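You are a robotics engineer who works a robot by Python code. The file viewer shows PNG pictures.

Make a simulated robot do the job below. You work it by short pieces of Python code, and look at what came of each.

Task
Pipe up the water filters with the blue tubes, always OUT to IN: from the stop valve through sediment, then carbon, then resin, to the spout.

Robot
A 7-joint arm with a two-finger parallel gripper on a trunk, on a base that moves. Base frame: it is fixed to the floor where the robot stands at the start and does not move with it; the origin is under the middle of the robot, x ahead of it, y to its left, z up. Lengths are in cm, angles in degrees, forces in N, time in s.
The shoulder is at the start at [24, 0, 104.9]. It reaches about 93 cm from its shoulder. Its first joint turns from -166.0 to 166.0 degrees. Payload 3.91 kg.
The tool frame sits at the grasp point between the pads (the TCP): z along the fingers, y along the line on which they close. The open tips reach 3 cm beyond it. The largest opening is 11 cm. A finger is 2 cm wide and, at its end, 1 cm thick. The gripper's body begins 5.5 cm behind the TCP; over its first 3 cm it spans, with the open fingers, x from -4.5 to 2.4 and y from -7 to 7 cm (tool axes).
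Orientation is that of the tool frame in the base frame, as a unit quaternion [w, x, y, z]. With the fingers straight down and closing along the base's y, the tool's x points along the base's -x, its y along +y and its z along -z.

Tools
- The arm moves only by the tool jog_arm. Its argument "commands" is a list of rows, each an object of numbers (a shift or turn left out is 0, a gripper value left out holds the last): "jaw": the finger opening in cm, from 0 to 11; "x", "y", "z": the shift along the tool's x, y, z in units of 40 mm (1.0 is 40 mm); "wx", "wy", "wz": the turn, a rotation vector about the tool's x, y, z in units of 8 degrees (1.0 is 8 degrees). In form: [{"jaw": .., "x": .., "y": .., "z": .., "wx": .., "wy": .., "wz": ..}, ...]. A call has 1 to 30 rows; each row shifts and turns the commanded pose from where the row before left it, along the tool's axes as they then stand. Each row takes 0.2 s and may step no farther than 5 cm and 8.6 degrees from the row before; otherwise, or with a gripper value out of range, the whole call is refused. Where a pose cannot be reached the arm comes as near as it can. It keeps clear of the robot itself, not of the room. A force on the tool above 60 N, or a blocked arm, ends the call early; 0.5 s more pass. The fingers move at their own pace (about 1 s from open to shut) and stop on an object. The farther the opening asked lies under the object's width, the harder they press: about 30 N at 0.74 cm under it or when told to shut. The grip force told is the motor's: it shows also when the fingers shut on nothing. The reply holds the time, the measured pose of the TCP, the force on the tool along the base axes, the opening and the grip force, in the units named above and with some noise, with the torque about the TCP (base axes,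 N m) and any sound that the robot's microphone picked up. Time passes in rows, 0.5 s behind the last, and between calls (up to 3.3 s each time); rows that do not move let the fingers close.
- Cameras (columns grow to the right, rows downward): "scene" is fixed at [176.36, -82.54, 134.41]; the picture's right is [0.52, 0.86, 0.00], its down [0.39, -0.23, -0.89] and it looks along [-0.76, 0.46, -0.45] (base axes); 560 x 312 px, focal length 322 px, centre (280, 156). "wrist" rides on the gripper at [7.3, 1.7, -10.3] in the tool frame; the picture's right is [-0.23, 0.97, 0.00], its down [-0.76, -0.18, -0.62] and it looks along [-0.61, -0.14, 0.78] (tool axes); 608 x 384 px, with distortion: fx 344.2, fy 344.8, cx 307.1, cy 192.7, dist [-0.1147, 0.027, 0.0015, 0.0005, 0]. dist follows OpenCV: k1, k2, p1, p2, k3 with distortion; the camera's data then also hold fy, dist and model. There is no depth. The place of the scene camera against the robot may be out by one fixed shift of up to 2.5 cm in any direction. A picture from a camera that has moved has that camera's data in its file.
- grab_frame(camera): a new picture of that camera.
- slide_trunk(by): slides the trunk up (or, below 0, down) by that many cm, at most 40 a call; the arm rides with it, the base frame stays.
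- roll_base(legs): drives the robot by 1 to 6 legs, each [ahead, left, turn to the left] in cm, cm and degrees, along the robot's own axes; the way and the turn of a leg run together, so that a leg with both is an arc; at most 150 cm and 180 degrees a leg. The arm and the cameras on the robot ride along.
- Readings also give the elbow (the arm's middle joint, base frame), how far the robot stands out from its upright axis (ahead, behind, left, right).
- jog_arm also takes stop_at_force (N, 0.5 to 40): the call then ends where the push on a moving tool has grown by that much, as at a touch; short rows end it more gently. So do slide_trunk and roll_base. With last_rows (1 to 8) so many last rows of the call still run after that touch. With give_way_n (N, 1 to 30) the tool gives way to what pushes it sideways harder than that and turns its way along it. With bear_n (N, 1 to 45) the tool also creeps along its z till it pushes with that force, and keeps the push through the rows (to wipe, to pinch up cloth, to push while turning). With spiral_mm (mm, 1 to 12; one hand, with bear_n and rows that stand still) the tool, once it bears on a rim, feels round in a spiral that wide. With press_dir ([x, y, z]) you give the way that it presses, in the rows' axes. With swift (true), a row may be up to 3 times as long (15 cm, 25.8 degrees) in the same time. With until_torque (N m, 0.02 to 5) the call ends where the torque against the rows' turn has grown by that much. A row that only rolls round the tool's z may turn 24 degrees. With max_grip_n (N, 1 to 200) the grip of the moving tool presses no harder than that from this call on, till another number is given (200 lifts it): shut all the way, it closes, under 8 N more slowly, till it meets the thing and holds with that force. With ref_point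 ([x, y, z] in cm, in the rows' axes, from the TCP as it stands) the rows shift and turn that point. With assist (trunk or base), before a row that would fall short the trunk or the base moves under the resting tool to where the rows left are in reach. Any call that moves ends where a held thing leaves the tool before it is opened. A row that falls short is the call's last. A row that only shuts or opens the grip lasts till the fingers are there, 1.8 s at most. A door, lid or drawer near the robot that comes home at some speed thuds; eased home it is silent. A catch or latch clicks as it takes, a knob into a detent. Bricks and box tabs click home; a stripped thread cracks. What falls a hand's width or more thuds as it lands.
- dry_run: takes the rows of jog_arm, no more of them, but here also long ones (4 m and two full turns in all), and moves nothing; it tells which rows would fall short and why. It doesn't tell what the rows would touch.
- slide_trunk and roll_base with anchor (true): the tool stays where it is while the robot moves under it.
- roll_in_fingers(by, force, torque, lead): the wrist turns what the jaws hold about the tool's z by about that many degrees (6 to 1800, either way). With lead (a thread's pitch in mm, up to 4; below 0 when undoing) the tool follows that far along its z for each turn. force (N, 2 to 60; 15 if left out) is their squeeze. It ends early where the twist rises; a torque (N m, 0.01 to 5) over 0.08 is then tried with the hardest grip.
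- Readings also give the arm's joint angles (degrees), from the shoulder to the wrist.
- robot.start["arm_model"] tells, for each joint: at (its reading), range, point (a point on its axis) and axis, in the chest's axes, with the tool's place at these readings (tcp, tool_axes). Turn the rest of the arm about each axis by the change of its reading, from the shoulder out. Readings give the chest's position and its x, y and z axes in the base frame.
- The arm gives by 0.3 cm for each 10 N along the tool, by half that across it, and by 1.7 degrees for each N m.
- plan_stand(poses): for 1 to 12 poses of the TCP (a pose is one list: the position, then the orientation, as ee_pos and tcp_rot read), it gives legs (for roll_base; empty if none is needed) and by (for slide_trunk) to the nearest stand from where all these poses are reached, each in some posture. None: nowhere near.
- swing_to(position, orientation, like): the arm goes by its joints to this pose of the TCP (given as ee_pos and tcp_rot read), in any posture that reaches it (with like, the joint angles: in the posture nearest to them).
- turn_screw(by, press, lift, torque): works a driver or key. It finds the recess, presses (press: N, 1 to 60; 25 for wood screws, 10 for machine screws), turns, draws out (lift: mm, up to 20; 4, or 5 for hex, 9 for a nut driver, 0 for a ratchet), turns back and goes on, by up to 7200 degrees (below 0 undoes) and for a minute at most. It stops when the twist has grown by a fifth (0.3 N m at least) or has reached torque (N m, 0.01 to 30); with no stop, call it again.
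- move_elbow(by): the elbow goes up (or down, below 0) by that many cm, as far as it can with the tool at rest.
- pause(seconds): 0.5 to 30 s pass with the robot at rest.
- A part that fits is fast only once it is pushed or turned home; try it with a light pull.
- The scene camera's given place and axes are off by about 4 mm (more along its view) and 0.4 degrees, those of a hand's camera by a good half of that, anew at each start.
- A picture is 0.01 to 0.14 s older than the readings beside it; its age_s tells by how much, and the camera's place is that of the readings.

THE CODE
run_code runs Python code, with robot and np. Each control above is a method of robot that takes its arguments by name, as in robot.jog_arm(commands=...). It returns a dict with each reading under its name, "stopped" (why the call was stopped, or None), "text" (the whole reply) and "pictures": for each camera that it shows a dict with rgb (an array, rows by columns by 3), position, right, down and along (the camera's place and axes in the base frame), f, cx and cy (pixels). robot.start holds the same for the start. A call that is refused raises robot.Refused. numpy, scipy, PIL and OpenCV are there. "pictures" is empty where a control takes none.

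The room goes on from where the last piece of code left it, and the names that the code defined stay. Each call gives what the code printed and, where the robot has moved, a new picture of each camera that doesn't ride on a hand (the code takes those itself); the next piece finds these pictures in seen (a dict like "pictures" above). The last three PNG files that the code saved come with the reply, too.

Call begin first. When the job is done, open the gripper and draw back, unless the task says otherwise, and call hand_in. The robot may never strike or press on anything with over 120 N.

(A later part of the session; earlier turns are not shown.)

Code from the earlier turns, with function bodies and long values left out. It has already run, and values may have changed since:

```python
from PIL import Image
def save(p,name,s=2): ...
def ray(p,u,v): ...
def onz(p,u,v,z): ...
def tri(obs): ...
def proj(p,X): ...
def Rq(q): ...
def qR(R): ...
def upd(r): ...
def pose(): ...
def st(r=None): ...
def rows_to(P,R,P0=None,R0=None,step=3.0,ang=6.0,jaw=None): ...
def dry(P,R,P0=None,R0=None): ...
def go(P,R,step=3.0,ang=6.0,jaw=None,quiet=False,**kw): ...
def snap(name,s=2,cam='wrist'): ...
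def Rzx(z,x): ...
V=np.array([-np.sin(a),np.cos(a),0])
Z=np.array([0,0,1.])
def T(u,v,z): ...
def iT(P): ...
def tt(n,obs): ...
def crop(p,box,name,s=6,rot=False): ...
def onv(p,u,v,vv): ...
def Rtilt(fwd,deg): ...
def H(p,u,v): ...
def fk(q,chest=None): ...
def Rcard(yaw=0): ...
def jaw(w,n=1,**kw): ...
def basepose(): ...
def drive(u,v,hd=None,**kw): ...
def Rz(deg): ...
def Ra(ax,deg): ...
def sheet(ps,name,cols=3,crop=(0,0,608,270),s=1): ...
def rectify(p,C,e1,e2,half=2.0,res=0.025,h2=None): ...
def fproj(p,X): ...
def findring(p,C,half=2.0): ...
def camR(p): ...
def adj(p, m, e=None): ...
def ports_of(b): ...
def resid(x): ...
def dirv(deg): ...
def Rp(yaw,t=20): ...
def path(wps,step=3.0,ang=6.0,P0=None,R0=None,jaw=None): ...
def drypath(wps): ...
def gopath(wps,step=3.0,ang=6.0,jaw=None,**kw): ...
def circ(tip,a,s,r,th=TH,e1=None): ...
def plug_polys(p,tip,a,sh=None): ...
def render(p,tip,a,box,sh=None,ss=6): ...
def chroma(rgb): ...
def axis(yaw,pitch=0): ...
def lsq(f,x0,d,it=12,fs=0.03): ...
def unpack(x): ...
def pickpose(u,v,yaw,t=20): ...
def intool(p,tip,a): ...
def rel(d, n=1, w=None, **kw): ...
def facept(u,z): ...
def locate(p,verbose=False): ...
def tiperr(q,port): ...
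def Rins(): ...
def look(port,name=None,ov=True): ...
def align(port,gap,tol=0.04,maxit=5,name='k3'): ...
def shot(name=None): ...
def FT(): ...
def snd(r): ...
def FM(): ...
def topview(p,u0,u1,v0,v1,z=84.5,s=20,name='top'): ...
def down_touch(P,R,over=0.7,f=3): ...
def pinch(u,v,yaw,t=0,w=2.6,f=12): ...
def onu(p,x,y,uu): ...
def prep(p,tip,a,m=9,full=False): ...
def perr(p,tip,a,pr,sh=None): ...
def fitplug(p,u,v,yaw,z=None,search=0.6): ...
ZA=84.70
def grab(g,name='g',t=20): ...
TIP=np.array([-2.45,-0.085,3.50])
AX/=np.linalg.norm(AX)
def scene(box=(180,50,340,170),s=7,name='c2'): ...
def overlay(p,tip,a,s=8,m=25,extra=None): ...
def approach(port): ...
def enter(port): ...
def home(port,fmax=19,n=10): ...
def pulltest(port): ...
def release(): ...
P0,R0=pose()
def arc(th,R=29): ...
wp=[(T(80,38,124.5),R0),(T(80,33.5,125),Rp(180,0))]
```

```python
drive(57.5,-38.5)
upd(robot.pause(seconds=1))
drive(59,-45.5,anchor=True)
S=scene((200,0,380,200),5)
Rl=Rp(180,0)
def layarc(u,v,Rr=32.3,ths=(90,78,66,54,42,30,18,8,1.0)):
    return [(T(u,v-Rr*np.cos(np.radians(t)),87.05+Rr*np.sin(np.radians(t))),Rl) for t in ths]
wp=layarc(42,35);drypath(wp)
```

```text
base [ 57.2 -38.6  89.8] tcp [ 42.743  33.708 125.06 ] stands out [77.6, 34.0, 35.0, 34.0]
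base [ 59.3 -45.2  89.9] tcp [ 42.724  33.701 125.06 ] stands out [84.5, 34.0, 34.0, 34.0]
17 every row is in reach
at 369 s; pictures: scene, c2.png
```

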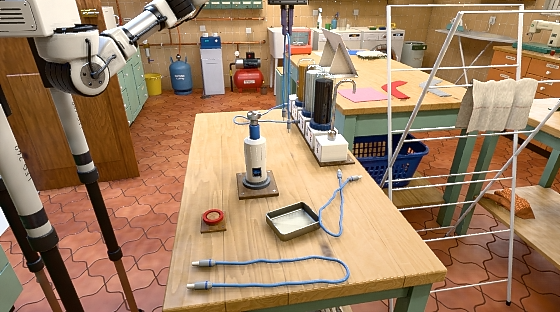

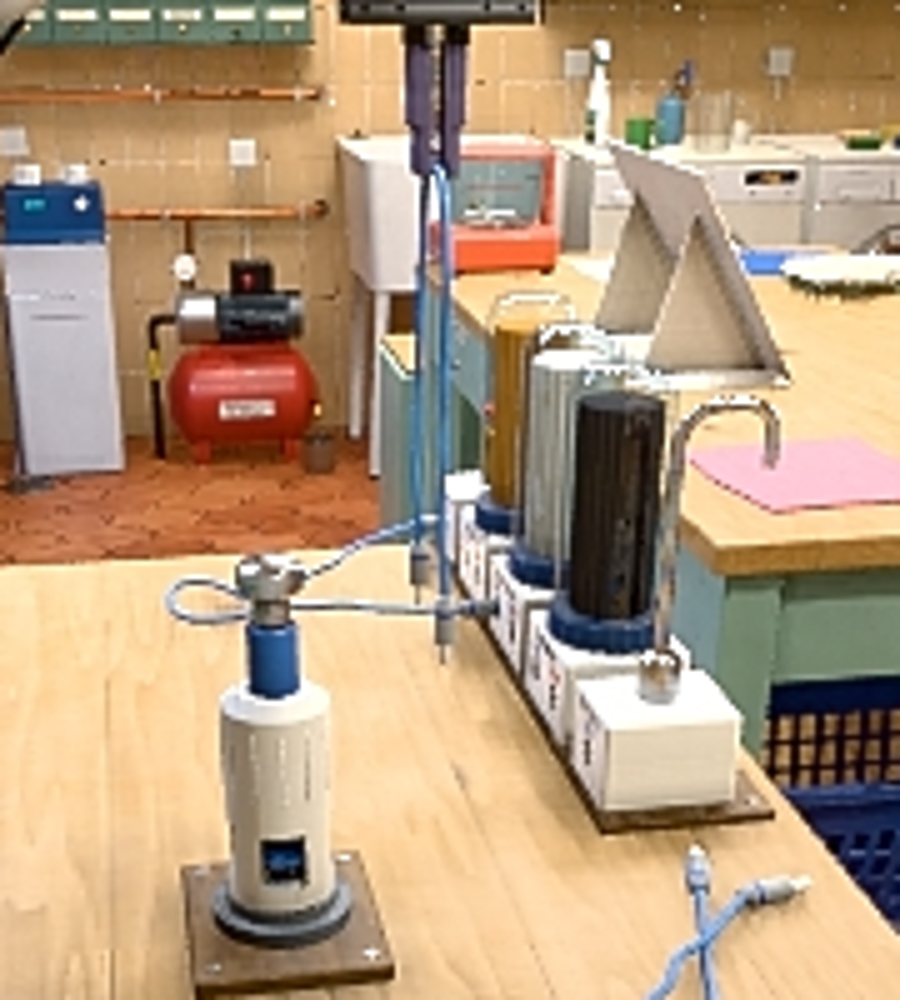

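```python
wp=layarc(42,36)
gopath(wp[:5],step=1.2);S=scene((200,30,380,200),5,'c1')
gopath(wp[5:],step=1.2)
jaw(2.4,2,max_grip_n=200)
P,R=pose();gopath([(P+6*Z,R),(T(42,14,100),Rp(135,0)),(T(42,24,100),Rp(90,5))],ang=8);p=shot('o1');topview(p,25,58,22,46,ZA,30);
```

```text
t 375.7 pos [78.52, -46.44, 108.68] F [0.7, -0.8, -0.3] T [0.03, 0.03, 0.02] w 0.53 gf 17.9 
   q [-91.5, 99.4, 73.5, 124.6, 72.5, 98.0, 54.2] elbow [50.76, -68.75, 122.96] stop: None
   table [ 42.036  11.971 108.68 ] err 0.05 cm 0.28 deg
t 381.1 pos [75.45, -54.11, 87.48] F [0.5, 0.8, -0.3] T [-0.01, 0.0, 0.01] w 0.53 gf 18.6 
   q [-105.4, 85.7, 104.6, 139.7, 104.4, 83.9, 54.2] elbow [47.33, -76.57, 112.83] stop: None
   table [41.947  3.71  87.48 ] err 0.14 cm 0.43 deg
t 382.1 pos [75.47, -54.1, 87.47] F [0.0, -0.4, 0.8] T [-0.01, 0.0, 0.01] w 2.44 gf 0.1 
   q [-105.3, 85.7, 104.6, 139.7, 104.4, 83.8, 54.2] elbow [47.33, -76.57, 112.83] stop: None
t 385.4 pos [82.8, -35.11, 100.06] F [0.0, 0.4, 0.2] T [-0.01, 0.02, -0.03] w 2.44 gf 0.1 
   q [-76.8, 92.5, 85.0, 109.5, 88.6, 89.9, 147.2] elbow [55.23, -60.51, 117.64] stop: None
   table [ 41.929  24.082 100.06 ] err 0.12 cm 0.42 deg
at 386 s; pictures: scene, c1.png, o1.png, top.png
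```

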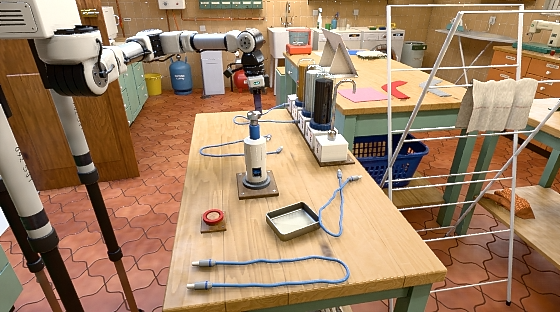

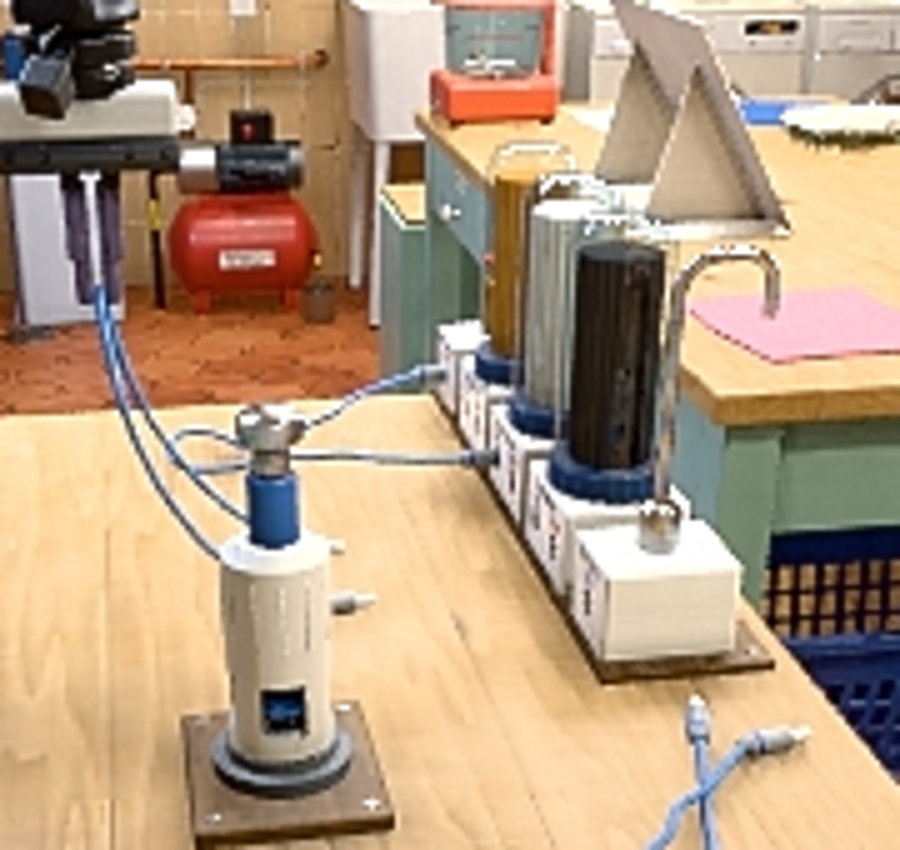

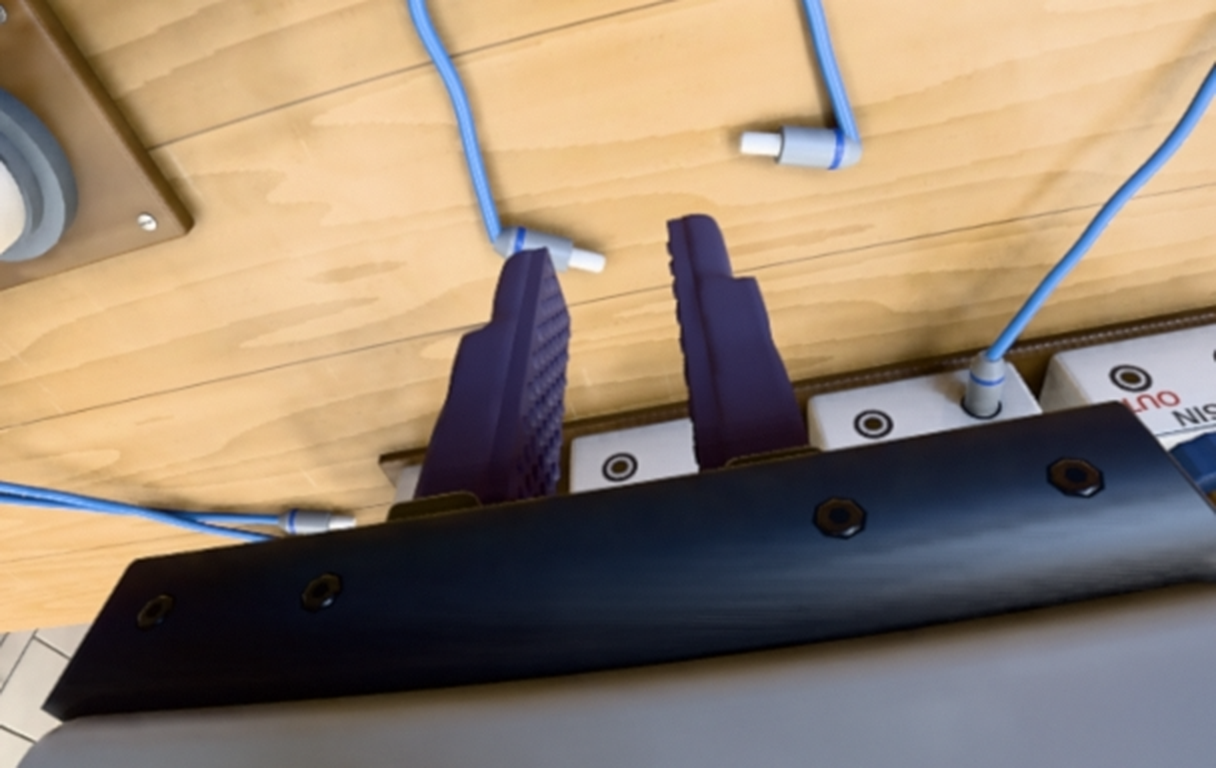

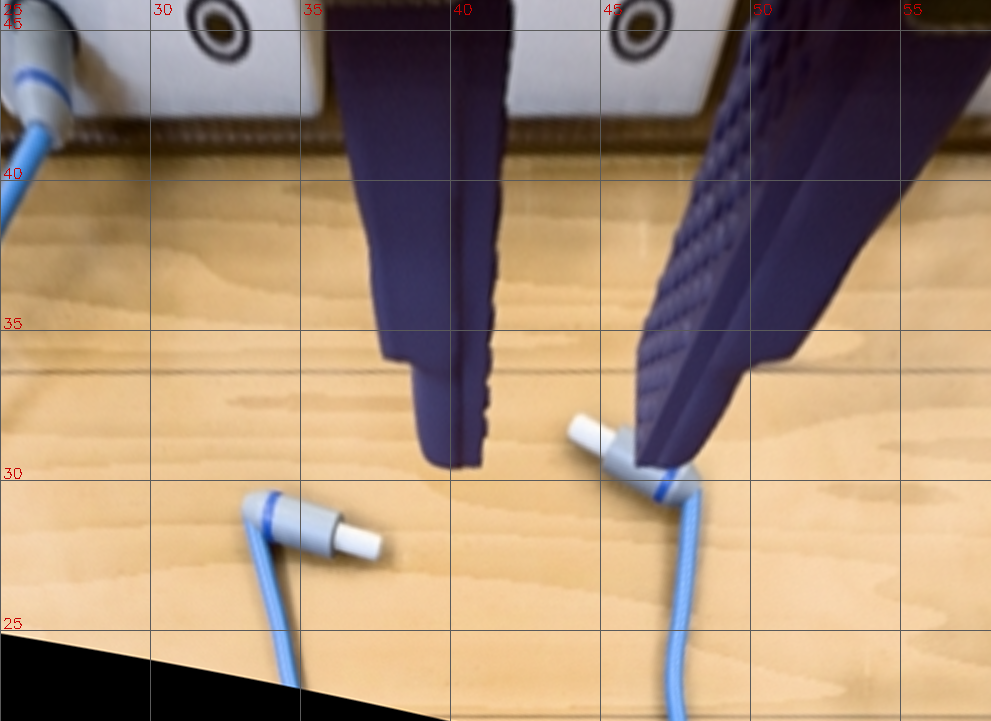

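```python
Rv=Rp(90,0)
gopath([(T(37.5,25.2,91),Rv)],jaw=0.3);gopath([(T(37.5,25.2,87.35),Rv)],step=0.8,stop_at_force=4)
gopath([(T(37.6,28,87.35),Rv),(T(37.2,30.2,87.35),Rv),(T(36.2,31.8,87.35),Rv),(T(35.3,32.3,87.35),Rv)],step=0.5,stop_at_force=5)
gopath([(T(36,32,90),Rv),(T(35,27,94),Rp(80))],jaw=None,step=1.5);jaw(5)
p=shot('o2');topview(p,25,52,22,42,ZA,35);
```

```text
t 387.1 pos [79.14, -32.44, 90.93] F [0.5, 0.9, -0.3] T [0.01, 0.0, 0.01] w 0.28 gf 0.1 
   q [-75.7, 87.0, 94.1, 100.4, 93.7, 86.1, 155.1] elbow [55.59, -60.17, 113.72] stop: None
   table [37.551 25.248 90.93 ] err 0.10 cm 0.48 deg
t 388.9 pos [79.13, -32.39, 87.41] F [0.5, 0.2, -0.1] T [0.03, 0.0, 0.01] w 0.28 gf 0.0 
   q [-75.1, 84.8, 97.3, 99.1, 96.3, 83.8, 155.3] elbow [55.69, -59.95, 112.24] stop: None
   table [37.524 25.291 87.41 ] err 0.11 cm 0.16 deg
t 393.0 pos [79.59, -25.05, 87.38] F [-0.8, -0.2, -0.1] T [-0.02, -0.01, -0.01] w 0.28 gf 0.0 
   q [-65.2, 83.2, 95.3, 80.8, 95.8, 83.8, 163.7] elbow [60.57, -55.84, 112.31] stop: None
   table [35.298 32.301 87.38 ] err 0.03 cm 0.23 deg
t 395.0 pos [77.38, -30.0, 93.95] F [0.5, 0.5, -0.5] T [-0.01, 0.02, 0.0] w 0.28 gf 0.1 
   q [-85.6, 83.4, 89.7, 107.1, 100.7, 72.5, 167.8] elbow [51.83, -64.91, 112.1] stop: None
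   table [35.028 26.886 93.95 ] err 0.13 cm 0.35 deg
t 395.9 pos [77.37, -30.01, 93.95] F [0.2, -0.5, 0.4] T [0.04, 0.01, 0.03] w 4.97 gf 0.0 
   q [-85.6, 83.4, 89.7, 107.1, 100.7, 72.5, 167.9] elbow [51.83, -64.91, 112.1] stop: None
at 396 s; pictures: scene, o2.png, top.png
```

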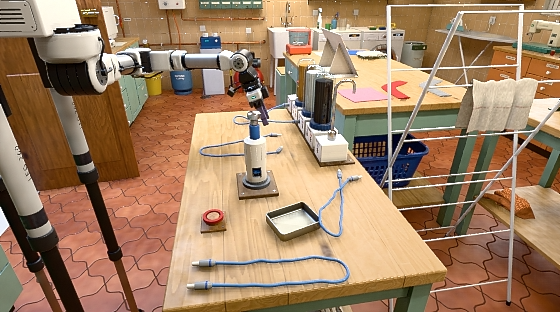

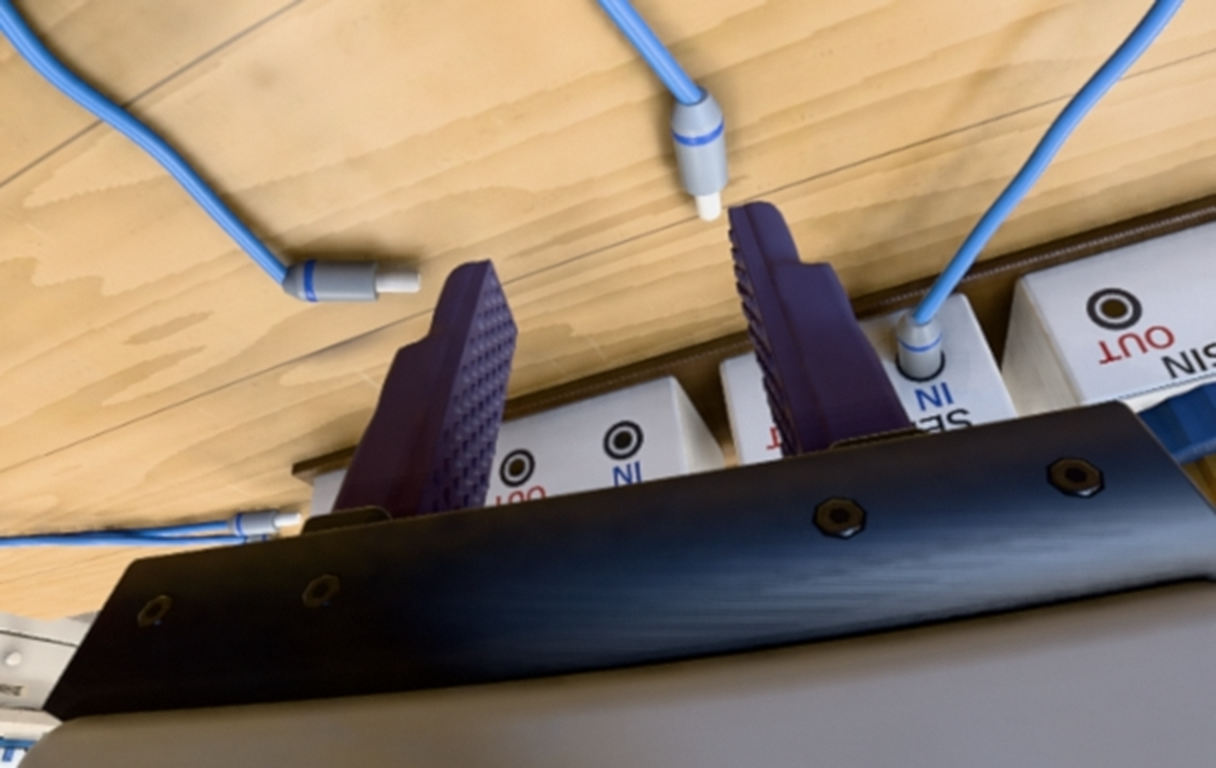

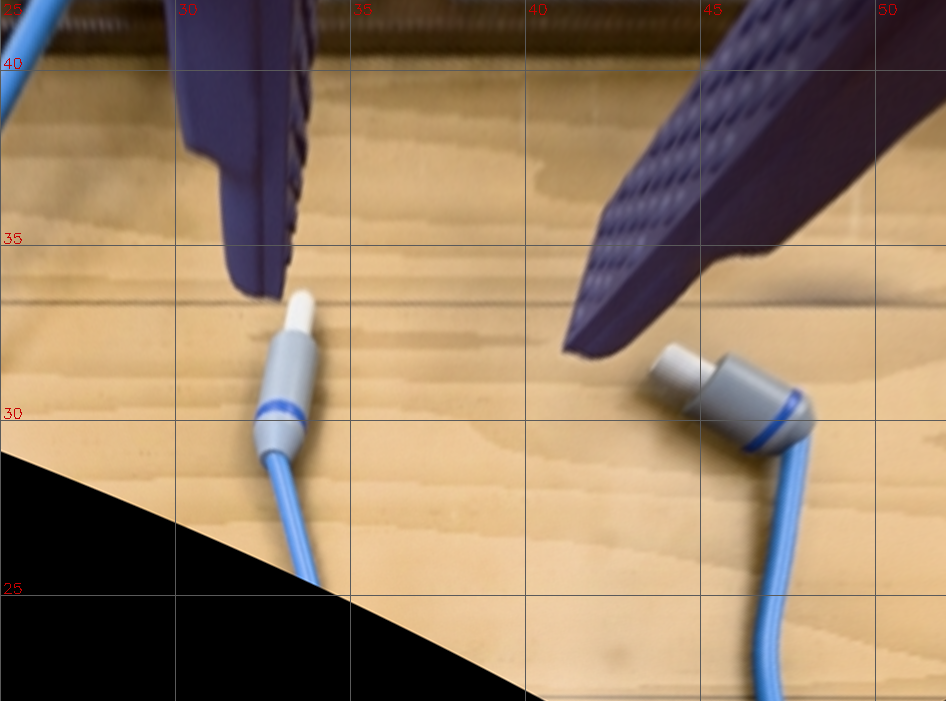

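```python
drive(36,-42,anchor=True);st()
SG=3.15
def hover(g,name='hv',h=3,w=3.3,search=0.6):
    P,R=pickpose(*g[:3]);gopath([(P+h*Z,R)],jaw=w,step=2)
    p=shot(name);g=fitplug(p,*g[:3],search=search);print('  plug',np.array(g))
    Image.fromarray(overlay(p,T(g[0],g[1],ZA),axis(g[2]),s=5)).save('hov.png');return g
g=hover((33.6,33.3,80))
```

```text
base [ 35.7 -41.6  89.7] tcp [35.3  26.82 93.78] stands out [71.3, 34.0, 38.5, 34.0]
t 401.7 pos [77.61, -30.16, 93.78] F [0.1, -0.4, 0.0] T [0.04, -0.01, 0.02] w 4.97 gf 0.1 
   q [-67.5, 83.1, 92.1, 127.7, 112.6, 80.0, 128.6] elbow [38.77, -44.92, 112.06] stop: None
t 402.8 pos [76.21, -27.04, 90.28] F [-0.5, -0.2, -0.1] T [0.0, 0.01, 0.0] w 3.31 gf 0.1 
   q [-68.4, 81.3, 96.0, 121.9, 115.1, 75.4, 134.0] elbow [38.76, -45.74, 110.3] stop: None
   table [32.867 29.223 90.28 ] err 0.13 cm 0.22 deg
  plug [33.65  33.53  80.197  0.019]
at 403 s; pictures: scene, hv.png, hov.png
```

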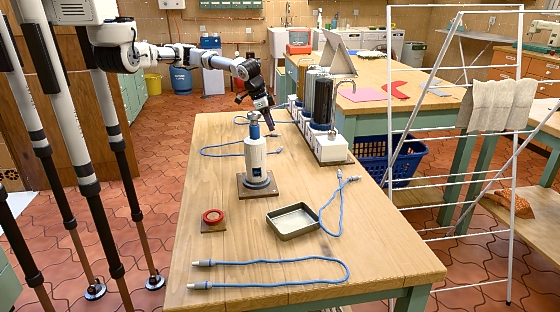

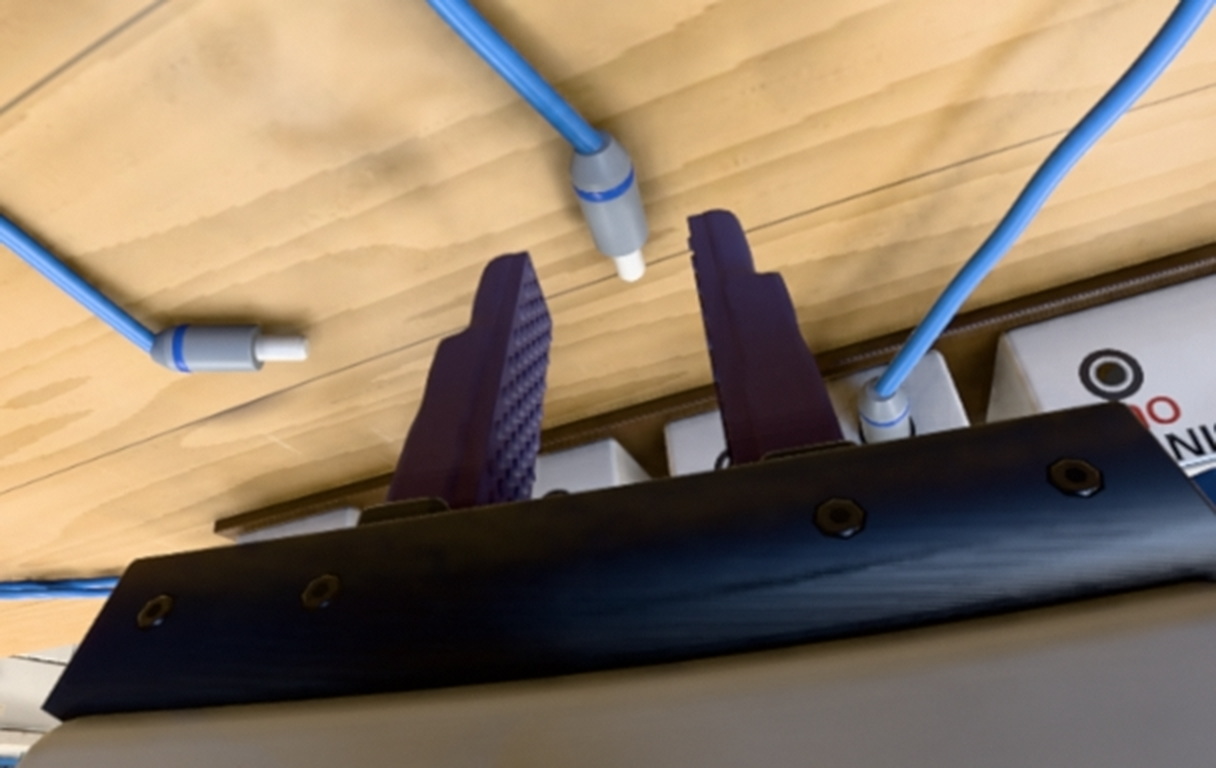

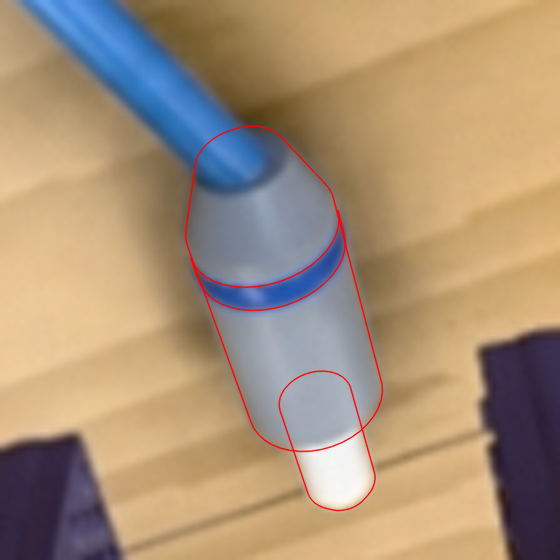

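```python
def settip(tip1,a1):
    global TIP,AX
    TIP=np.array([tip1[0]-0.144,-0.085,tip1[2]+0.2]);AX=np.array([a1[0],0,a1[2]]);AX/=np.linalg.norm(AX);print('TIP',TIP,AX)
tip1,a1=grab(g,'p');settip(tip1,a1)
import shutil;shutil.copy('ov.png','ovg.png')
q,e=approach('sed_out')
```

```text
t 404.3 pos [76.5, -26.73, 87.77] F [0.6, 0.7, 0.1] T [0.02, -0.01, 0.01] w 3.31 gf 0.1 
   q [-67.8, 79.2, 98.3, 120.0, 117.2, 74.0, 134.4] elbow [39.18, -45.43, 109.14] stop: None
   table [33.025 29.617 87.77 ] err 0.11 cm 0.45 deg
  touch [32.992 29.647 87.04 ] [0.057 0.129 0.3  ]
  before closing [-2.91   0.098  3.644] [-0.942  0.005  0.335] err 0.01902597133878796 z 87.1568066445729
t 408.2 pos [76.49, -26.78, 87.1] F [-1.3, 0.3, 0.1] T [0.0, 0.01, -0.02] w 1.9 gf 0.0 
   q [-67.9, 78.9, 99.2, 119.9, 118.0, 73.4, 134.3] elbow [39.16, -45.59, 108.84] stop: None
t 409.4 pos [76.49, -26.78, 87.1] F [0.2, 0.5, -1.0] T [-0.02, -0.02, 0.02] w 1.25 gf 30.0 
   q [-67.9, 78.9, 99.2, 119.9, 118.0, 73.4, 134.3] elbow [39.16, -45.59, 108.84] stop: None
  closed [-2.956  0.066  3.662] [-0.942  0.032  0.335] err 0.026744369120070013
t 412.1 pos [76.42, -26.76, 91.24] F [1.3, 0.2, 0.6] T [0.01, 0.0, -0.01] w 1.28 gf 30.4 
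   q [-67.9, 82.3, 94.8, 121.3, 112.9, 75.7, 134.2] elbow [38.68, -45.02, 110.97] stop: None
TIP [-3.1   -0.085  3.862] [-0.942  0.     0.335]
t 413.7 pos [78.94, -20.66, 89.98] F [0.1, -0.5, -0.8] T [-0.01, 0.01, -0.01] w 1.28 gf 30.4 
   q [-58.9, 81.7, 94.0, 108.3, 114.2, 76.3, 128.1] elbow [43.43, -41.93, 110.33] stop: None
   table [33.105 36.159 89.98 ] err 0.09 cm 0.42 deg
  locate: n 8 shift [ 0.003 -0.071 -0.078  0.024  0.038  0.033] rms px 0.10
  tip-port (u,v,z) [ 0.037 -1.594 -0.082] angles [ 0.004 -0.049] F [-0.1, 0.7, -0.8]
  locate: n 6 shift [-0.003 -0.042  0.051  0.005 -0.016 -0.055] rms px 0.07
  tip-port (u,v,z) [-0.018 -0.413  0.042] angles [ 0.044 -0.066] F [0.1, -0.6, 0.3]
at 416 s; pictures: scene, ovg.png, al.png, ov.png
```

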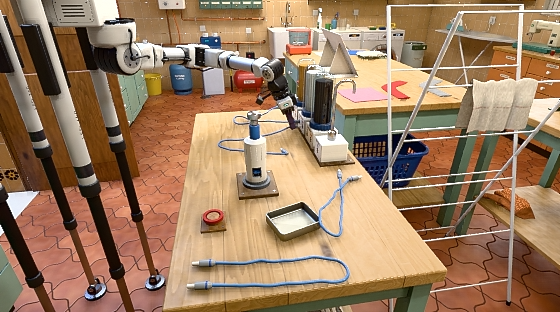

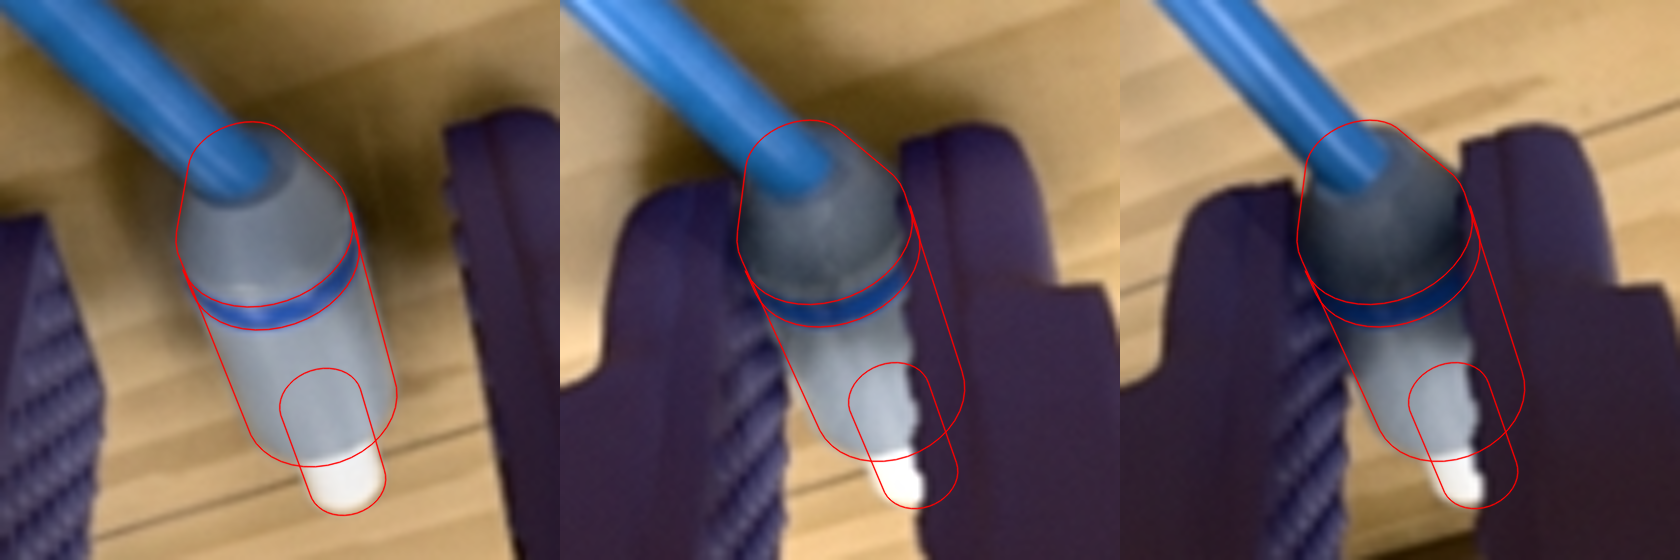

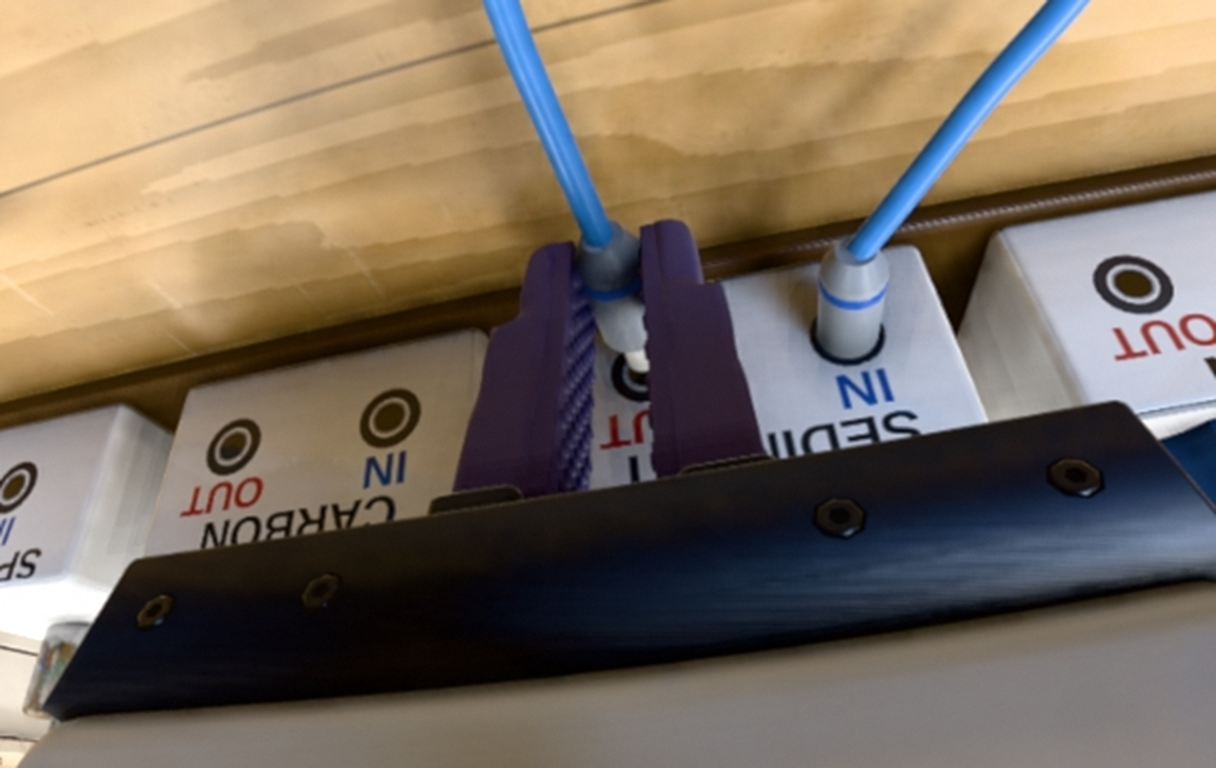

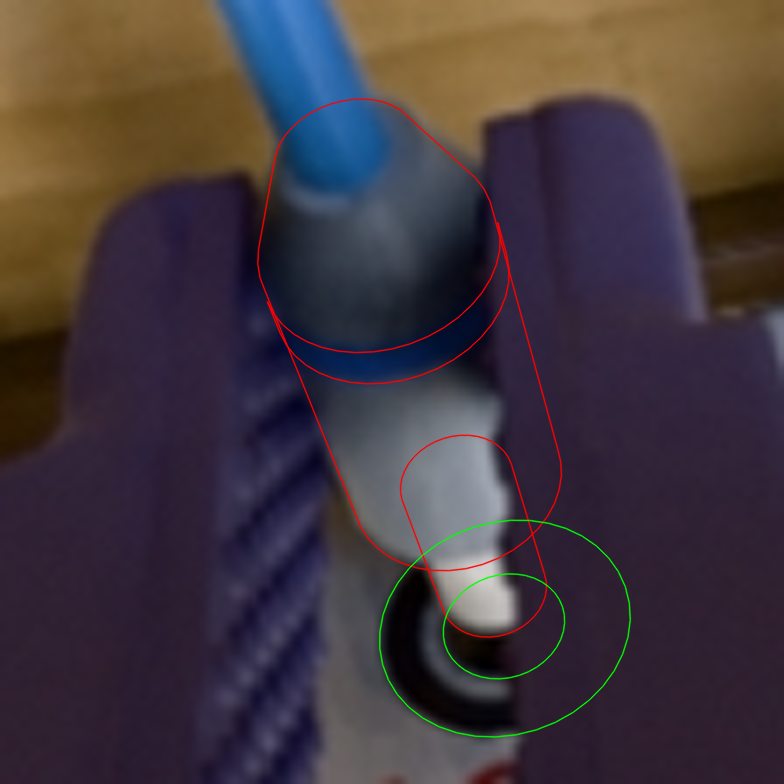

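```python
def insert(port):
    for k in range(4):
        q,e,ang=enter(port)
        if e[1]>0.3: break
        print('  not in; back off and realign')
        rel(-0.6*V,3);align(port,0.4,tol=0.07,name='al')
    else: return False
    ok,e=home(port)
    if not ok: return False
    F,e2=pulltest(port)
    good=F[1]>3.5 and e2[1]>e[1]-0.08
    look(port,'al2');print('HELD' if good else 'CHECK');return good
ok=insert('sed_out')
if ok:
    release();gopath([(T(42,25,100),Rp(90,5))],jaw=7);p=shot('o3');topview(p,25,58,22,46,ZA,30)
```

```text
stop: False [ 1.271 -2.725  0.9  ]
  locate: n 10 shift [-0.003  0.006  0.103  0.016 -0.067 -0.008] rms px 0.08
  tip-port (u,v,z) [0.013 0.572 0.049] angles [ 0.158 -0.182] F [0.0, -5.6, 1.5]
0 [ 1.463 -2.114 -0.3  ] [0.009 0.847 0.055] [] None
1 [ 1.127 -7.607 -1.1  ] [0.01  0.982 0.055] [] None
2 [  0.266 -10.087  -0.7  ] [0.006 1.07  0.053] [] None
3 [ 0.199 -9.362 -1.2  ] [0.002 1.407 0.052] ['heard: snap'] None
4 [  1.491 -11.864  -0.5  ] [0.005 1.534 0.044] [] None
5 [ -0.906 -17.298   0.1  ] [0.004 1.534 0.041] [] None
snap heard
  unloaded [ 1.056 -0.234 -0.5  ]
  pull [ 1.15   6.989 -0.4  ] [0.    1.528 0.06 ]
  relaxed [ 0.28   0.108 -0.2  ]
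  locate: n 9 shift [ 0.013 -0.083 -0.009  0.026 -0.006 -0.011] rms px 0.08
  tip-port (u,v,z) [0.001 1.527 0.056] angles [-0.282  0.195] F [0.2, -0.3, 0.4]
HELD
t 433.7 pos [79.92, -17.65, 90.13] F [-0.2, 0.5, -0.2] T [-0.02, -0.02, -0.01] w 2.77 gf 0.0 
   q [-55.0, 81.1, 92.9, 101.4, 114.1, 75.7, 130.9] elbow [45.58, -40.8, 110.54] stop: None
t 436.4 pos [77.33, -24.13, 104.0] F [0.0, 0.8, 0.0] T [0.0, 0.02, -0.01] w 2.77 gf 0.2 
   q [-62.3, 90.9, 80.1, 116.1, 100.8, 86.8, 126.0] elbow [41.26, -43.07, 117.73] stop: None
   table [ 32.858  32.341 104.   ] err 0.15 cm 0.29 deg
t 437.7 pos [83.38, -34.41, 100.06] F [-0.6, 0.1, 0.2] T [0.05, -0.03, 0.01] w 6.97 gf 0.0 
   q [-52.1, 89.5, 83.7, 120.5, 91.7, 93.8, 111.7] elbow [47.08, -39.57, 116.76] stop: None
   table [ 42.216  24.945 100.06 ] err 0.23 cm 0.22 deg
at 438 s; pictures: scene, ov.png, o3.png, top.png
```

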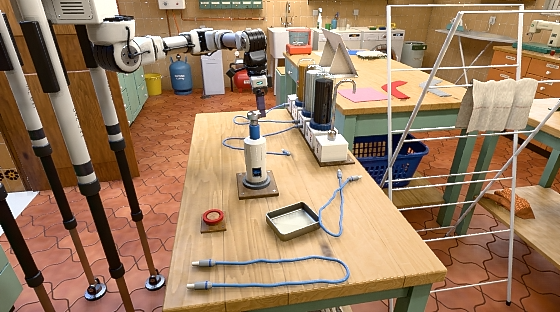

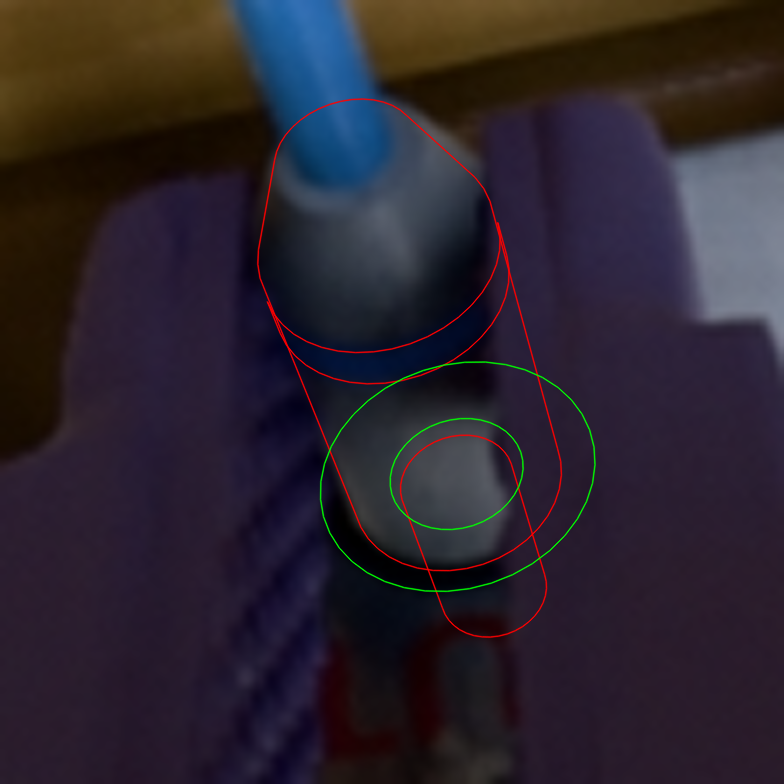

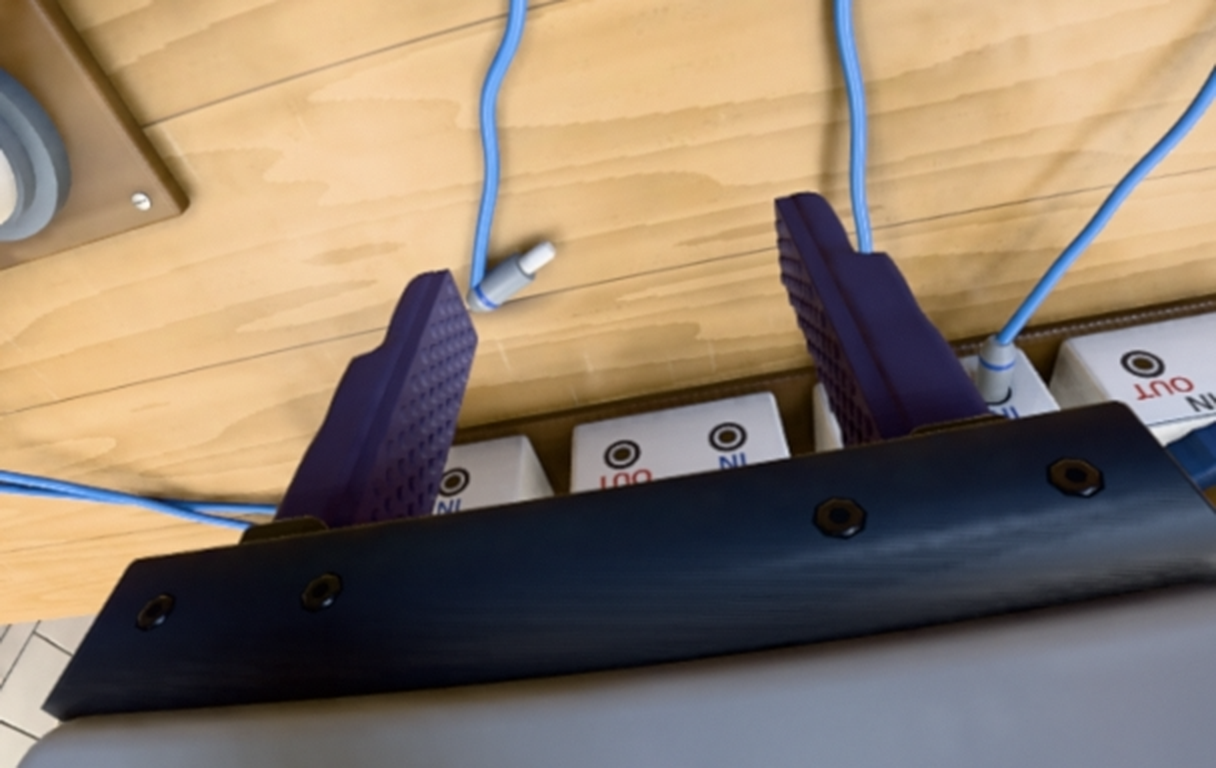

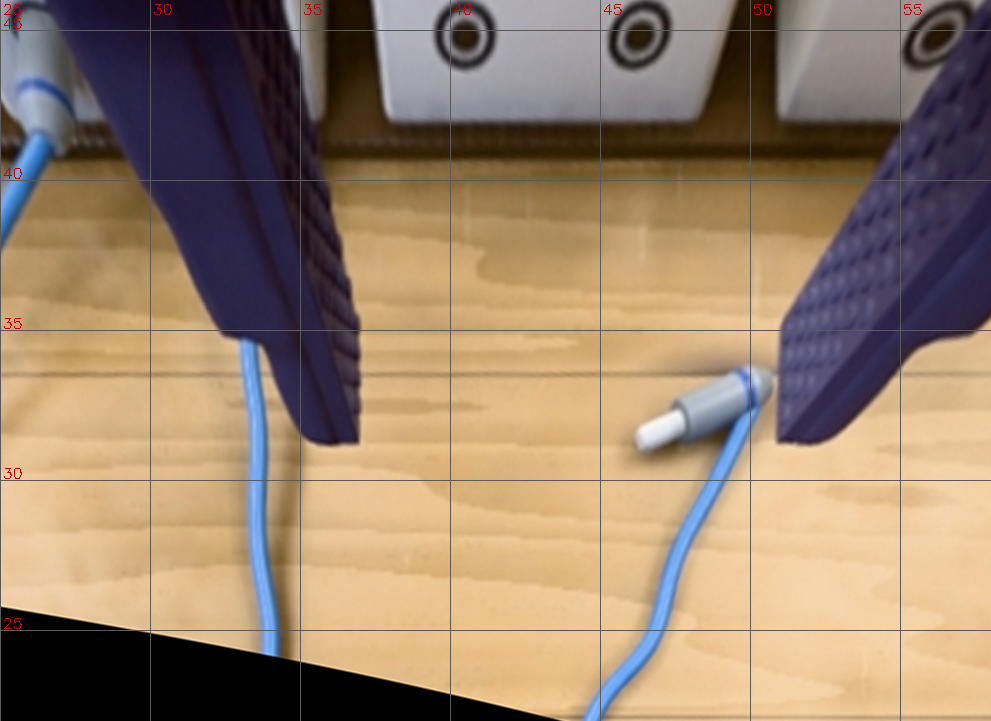

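```python
def nudge(pts,yaw=90,t=0,z=84.35):
    R=Rp(yaw,t);off=-3.0*R[:,2]+np.sin(np.radians(t))*Z
    Ps=[T(u,v,z)+off for u,v in pts]
    gopath([(Ps[0]+4*Z,R)],jaw=0.3);r=gopath([(Ps[0],R)],step=0.8,stop_at_force=4)
    if r['stopped']: return
    gopath([(P,R) for P in Ps[1:]],step=0.5,stop_at_force=5)
    back=Ps[-2]-Ps[-1];back*=0.4/np.linalg.norm(back)
    gopath([(Ps[-1]+back,R),(Ps[-1]+back+4*Z,R)],step=1.5)
nudge([(45.7,28.8),(45.9,31.5),(46.1,33.5),(46.6,35.0)],t=8)
gopath([(T(48,31.5,94),Rp(130))],jaw=5);p=shot('o4');topview(p,35,58,24,44,ZA,35);
```

```text
t 439.6 pos [87.97, -32.39, 91.42] F [-0.1, 0.7, 0.0] T [-0.03, 0.0, -0.03] w 0.34 gf 0.0 
   q [-45.3, 84.4, 94.0, 114.0, 104.0, 85.8, 110.4] elbow [50.89, -38.07, 113.02] stop: None
   table [45.765 28.488 91.42 ] err 0.13 cm 0.18 deg
t 441.6 pos [88.02, -32.51, 87.5] F [-0.5, 1.3, -0.9] T [-0.01, -0.03, -0.01] w 0.34 gf 0.0 
   q [-45.4, 81.4, 97.9, 113.1, 108.3, 83.3, 110.4] elbow [50.98, -38.26, 110.88] stop: None
   table [45.855 28.394 87.5  ] err 0.16 cm 0.34 deg
t 445.1 pos [90.84, -27.0, 87.43] F [0.1, 0.0, -0.1] T [-0.02, -0.02, 0.01] w 0.34 gf 0.0 
   q [-39.3, 81.3, 95.8, 100.1, 106.9, 82.1, 117.4] elbow [54.69, -37.44, 111.0] stop: None
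   table [46.492 34.551 87.43 ] err 0.12 cm 0.25 deg
t 446.4 pos [90.67, -27.21, 91.63] F [-0.5, -1.2, -0.7] T [0.01, -0.02, 0.04] w 0.34 gf 0.0 
   q [-39.8, 84.6, 92.7, 102.1, 103.2, 84.9, 116.8] elbow [54.1, -37.05, 113.34] stop: None
   table [46.409 34.294 91.63 ] err 0.20 cm 0.25 deg
t 448.3 pos [91.09, -30.36, 93.84] F [-0.2, -0.6, -0.5] T [0.0, 0.03, 0.0] w 5.0 gf 0.0 
   q [-35.0, 87.2, 92.8, 109.6, 111.6, 96.6, 65.6] elbow [57.26, -36.76, 114.38] stop: None
   table [47.94  31.509 93.84 ] err 0.17 cm 0.42 deg
at 449 s; pictures: scene, o4.png, top.png
```

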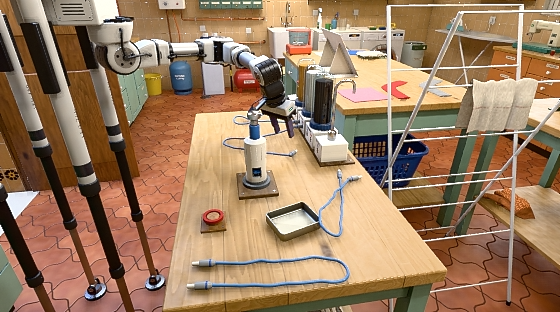

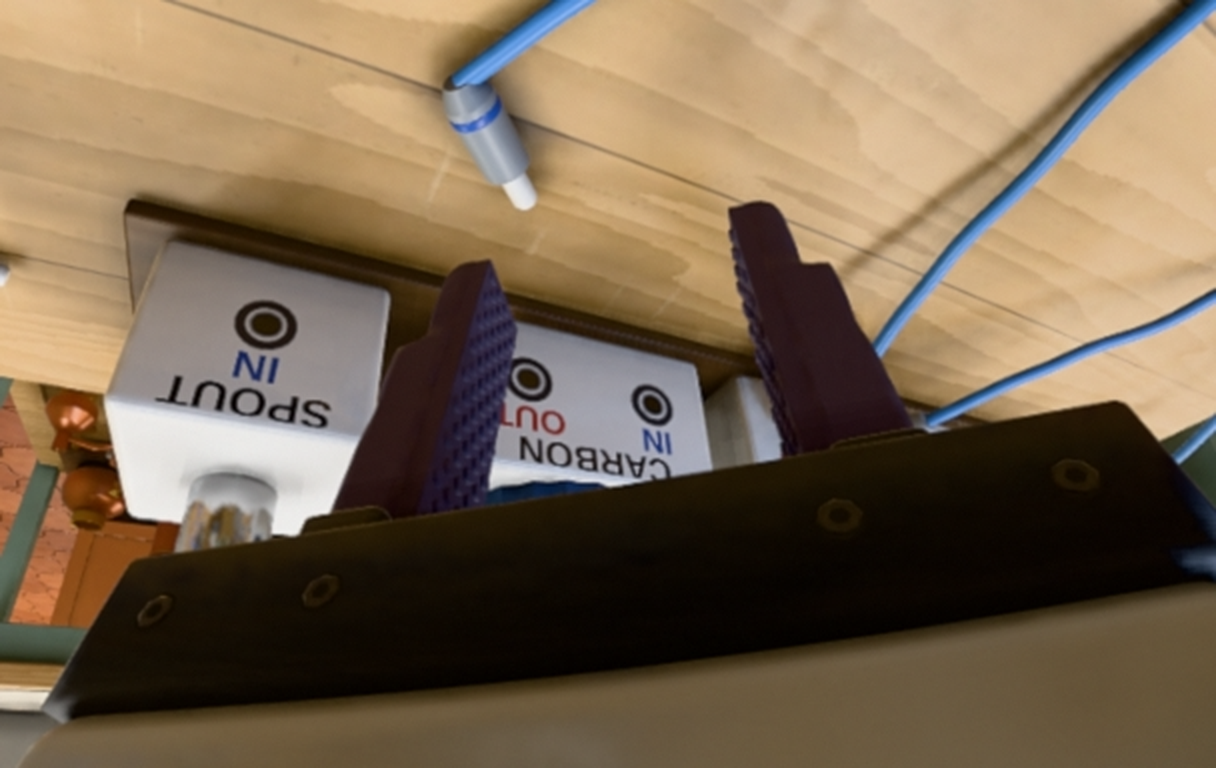

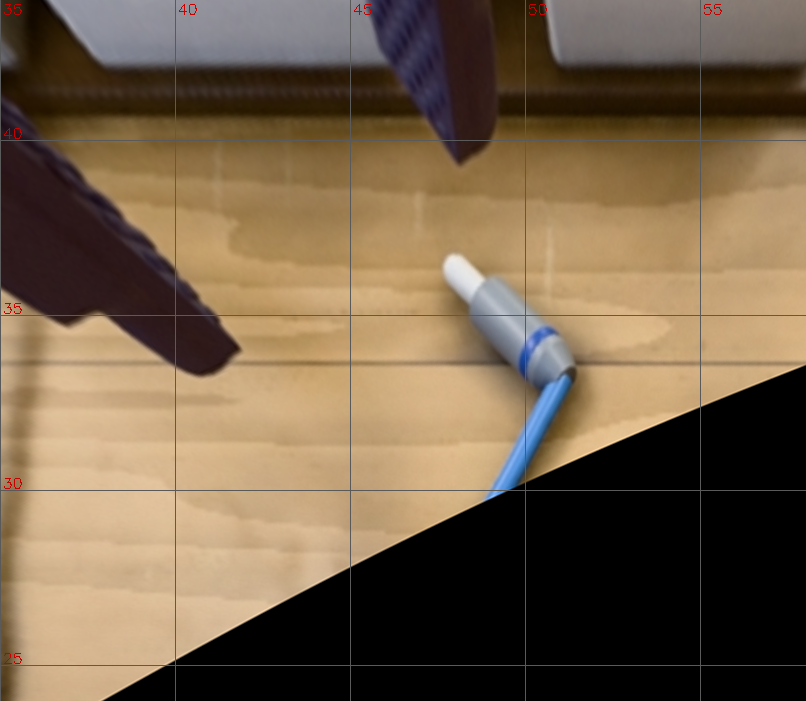

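```python
SG=3.05
g=hover((47.8,36.6,133))
assert g[3]<0.05
tip1,a1=grab(g,'p');settip(tip1,a1);shutil.copy('ov.png','ovg.png')
gopath([(T(44,32,93),Rp(100))],step=1.5)
q,e=approach('car_in')
```

```text
t 449.8 pos [94.35, -29.31, 90.2] F [-0.2, 0.4, 0.4] T [-0.01, 0.02, 0.0] w 3.31 gf 0.2 
   q [-29.0, 83.8, 95.5, 101.8, 115.3, 95.0, 63.8] elbow [61.1, -36.37, 112.53] stop: None
   table [50.6   33.667 90.2  ] err 0.11 cm 0.33 deg
  plug [ 47.753  36.623 135.124   0.03 ]
t 451.2 pos [94.36, -29.15, 87.76] F [0.7, -0.4, 0.1] T [-0.02, -0.01, 0.02] w 3.31 gf 0.1 
   q [-28.6, 82.1, 97.3, 100.2, 116.7, 93.6, 61.8] elbow [61.04, -36.55, 111.23] stop: None
   table [50.551 33.819 87.76 ] err 0.05 cm 0.19 deg
  touch [50.439 33.915 87.21 ] [-0.445  0.042 -0.2  ]
  before closing [-2.683  0.079  3.618] [-0.941 -0.001  0.339] err 0.04281982229287291 z 87.19341354206333
t 454.9 pos [94.29, -29.02, 87.22] F [-0.4, 0.5, -0.6] T [0.01, 0.01, 0.03] w 1.92 gf 0.1 
   q [-28.6, 81.8, 97.9, 99.7, 117.2, 93.0, 61.8] elbow [61.31, -36.82, 110.83] stop: None
t 456.1 pos [94.29, -29.02, 87.21] F [-0.3, 1.1, -0.2] T [-0.02, 0.01, 0.01] w 1.27 gf 29.9 
   q [-28.6, 81.8, 97.9, 99.7, 117.2, 93.0, 61.8] elbow [61.31, -36.82, 110.83] stop: None
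  closed [-2.64  -0.388  3.604] [-0.938 -0.076  0.338] err 0.06750446722533432
t 458.8 pos [94.26, -29.01, 91.17] F [0.0, -0.5, 1.0] T [-0.01, 0.01, -0.02] w 1.27 gf 29.8 
   q [-28.9, 85.0, 94.7, 101.2, 113.5, 95.7, 62.2] elbow [60.91, -36.11, 113.01] stop: None
TIP [-2.784 -0.085  3.804] [-0.941  0.     0.339]
t 460.3 pos [87.74, -28.54, 93.15] F [-0.3, 0.2, 0.0] T [-0.03, -0.01, 0.0] w 1.27 gf 29.8 
   q [-46.1, 88.2, 96.0, 115.7, 114.3, 82.4, 97.8] elbow [50.26, -38.04, 115.51] stop: None
   table [44.159 31.994 93.15 ] err 0.22 cm 0.29 deg
t 461.9 pos [85.81, -23.06, 89.88] F [0.9, 0.4, -0.3] T [0.01, 0.03, -0.01] w 1.27 gf 29.4 
   q [-48.8, 87.3, 98.1, 107.4, 112.7, 74.0, 116.9] elbow [49.01, -38.84, 113.63] stop: None
   table [40.378 36.405 89.88 ] err 0.21 cm 0.62 deg
  locate: n 4 shift [-0.156 -0.133 -0.003  0.007  0.003  0.1  ] rms px 0.08
  tip-port (u,v,z) [-0.049 -1.633 -0.166] angles [-0.351 -0.236] F [0.7, 0.5, -0.3]
  locate: n 5 shift [ 0.006 -0.038 -0.007 -0.004 -0.016  0.141] rms px 0.13
  tip-port (u,v,z) [-0.03  -0.34   0.014] angles [ 0.092 -0.26 ] F [0.4, 1.2, -0.8]
at 464 s; pictures: scene, ovg.png, al.png, ov.png
```

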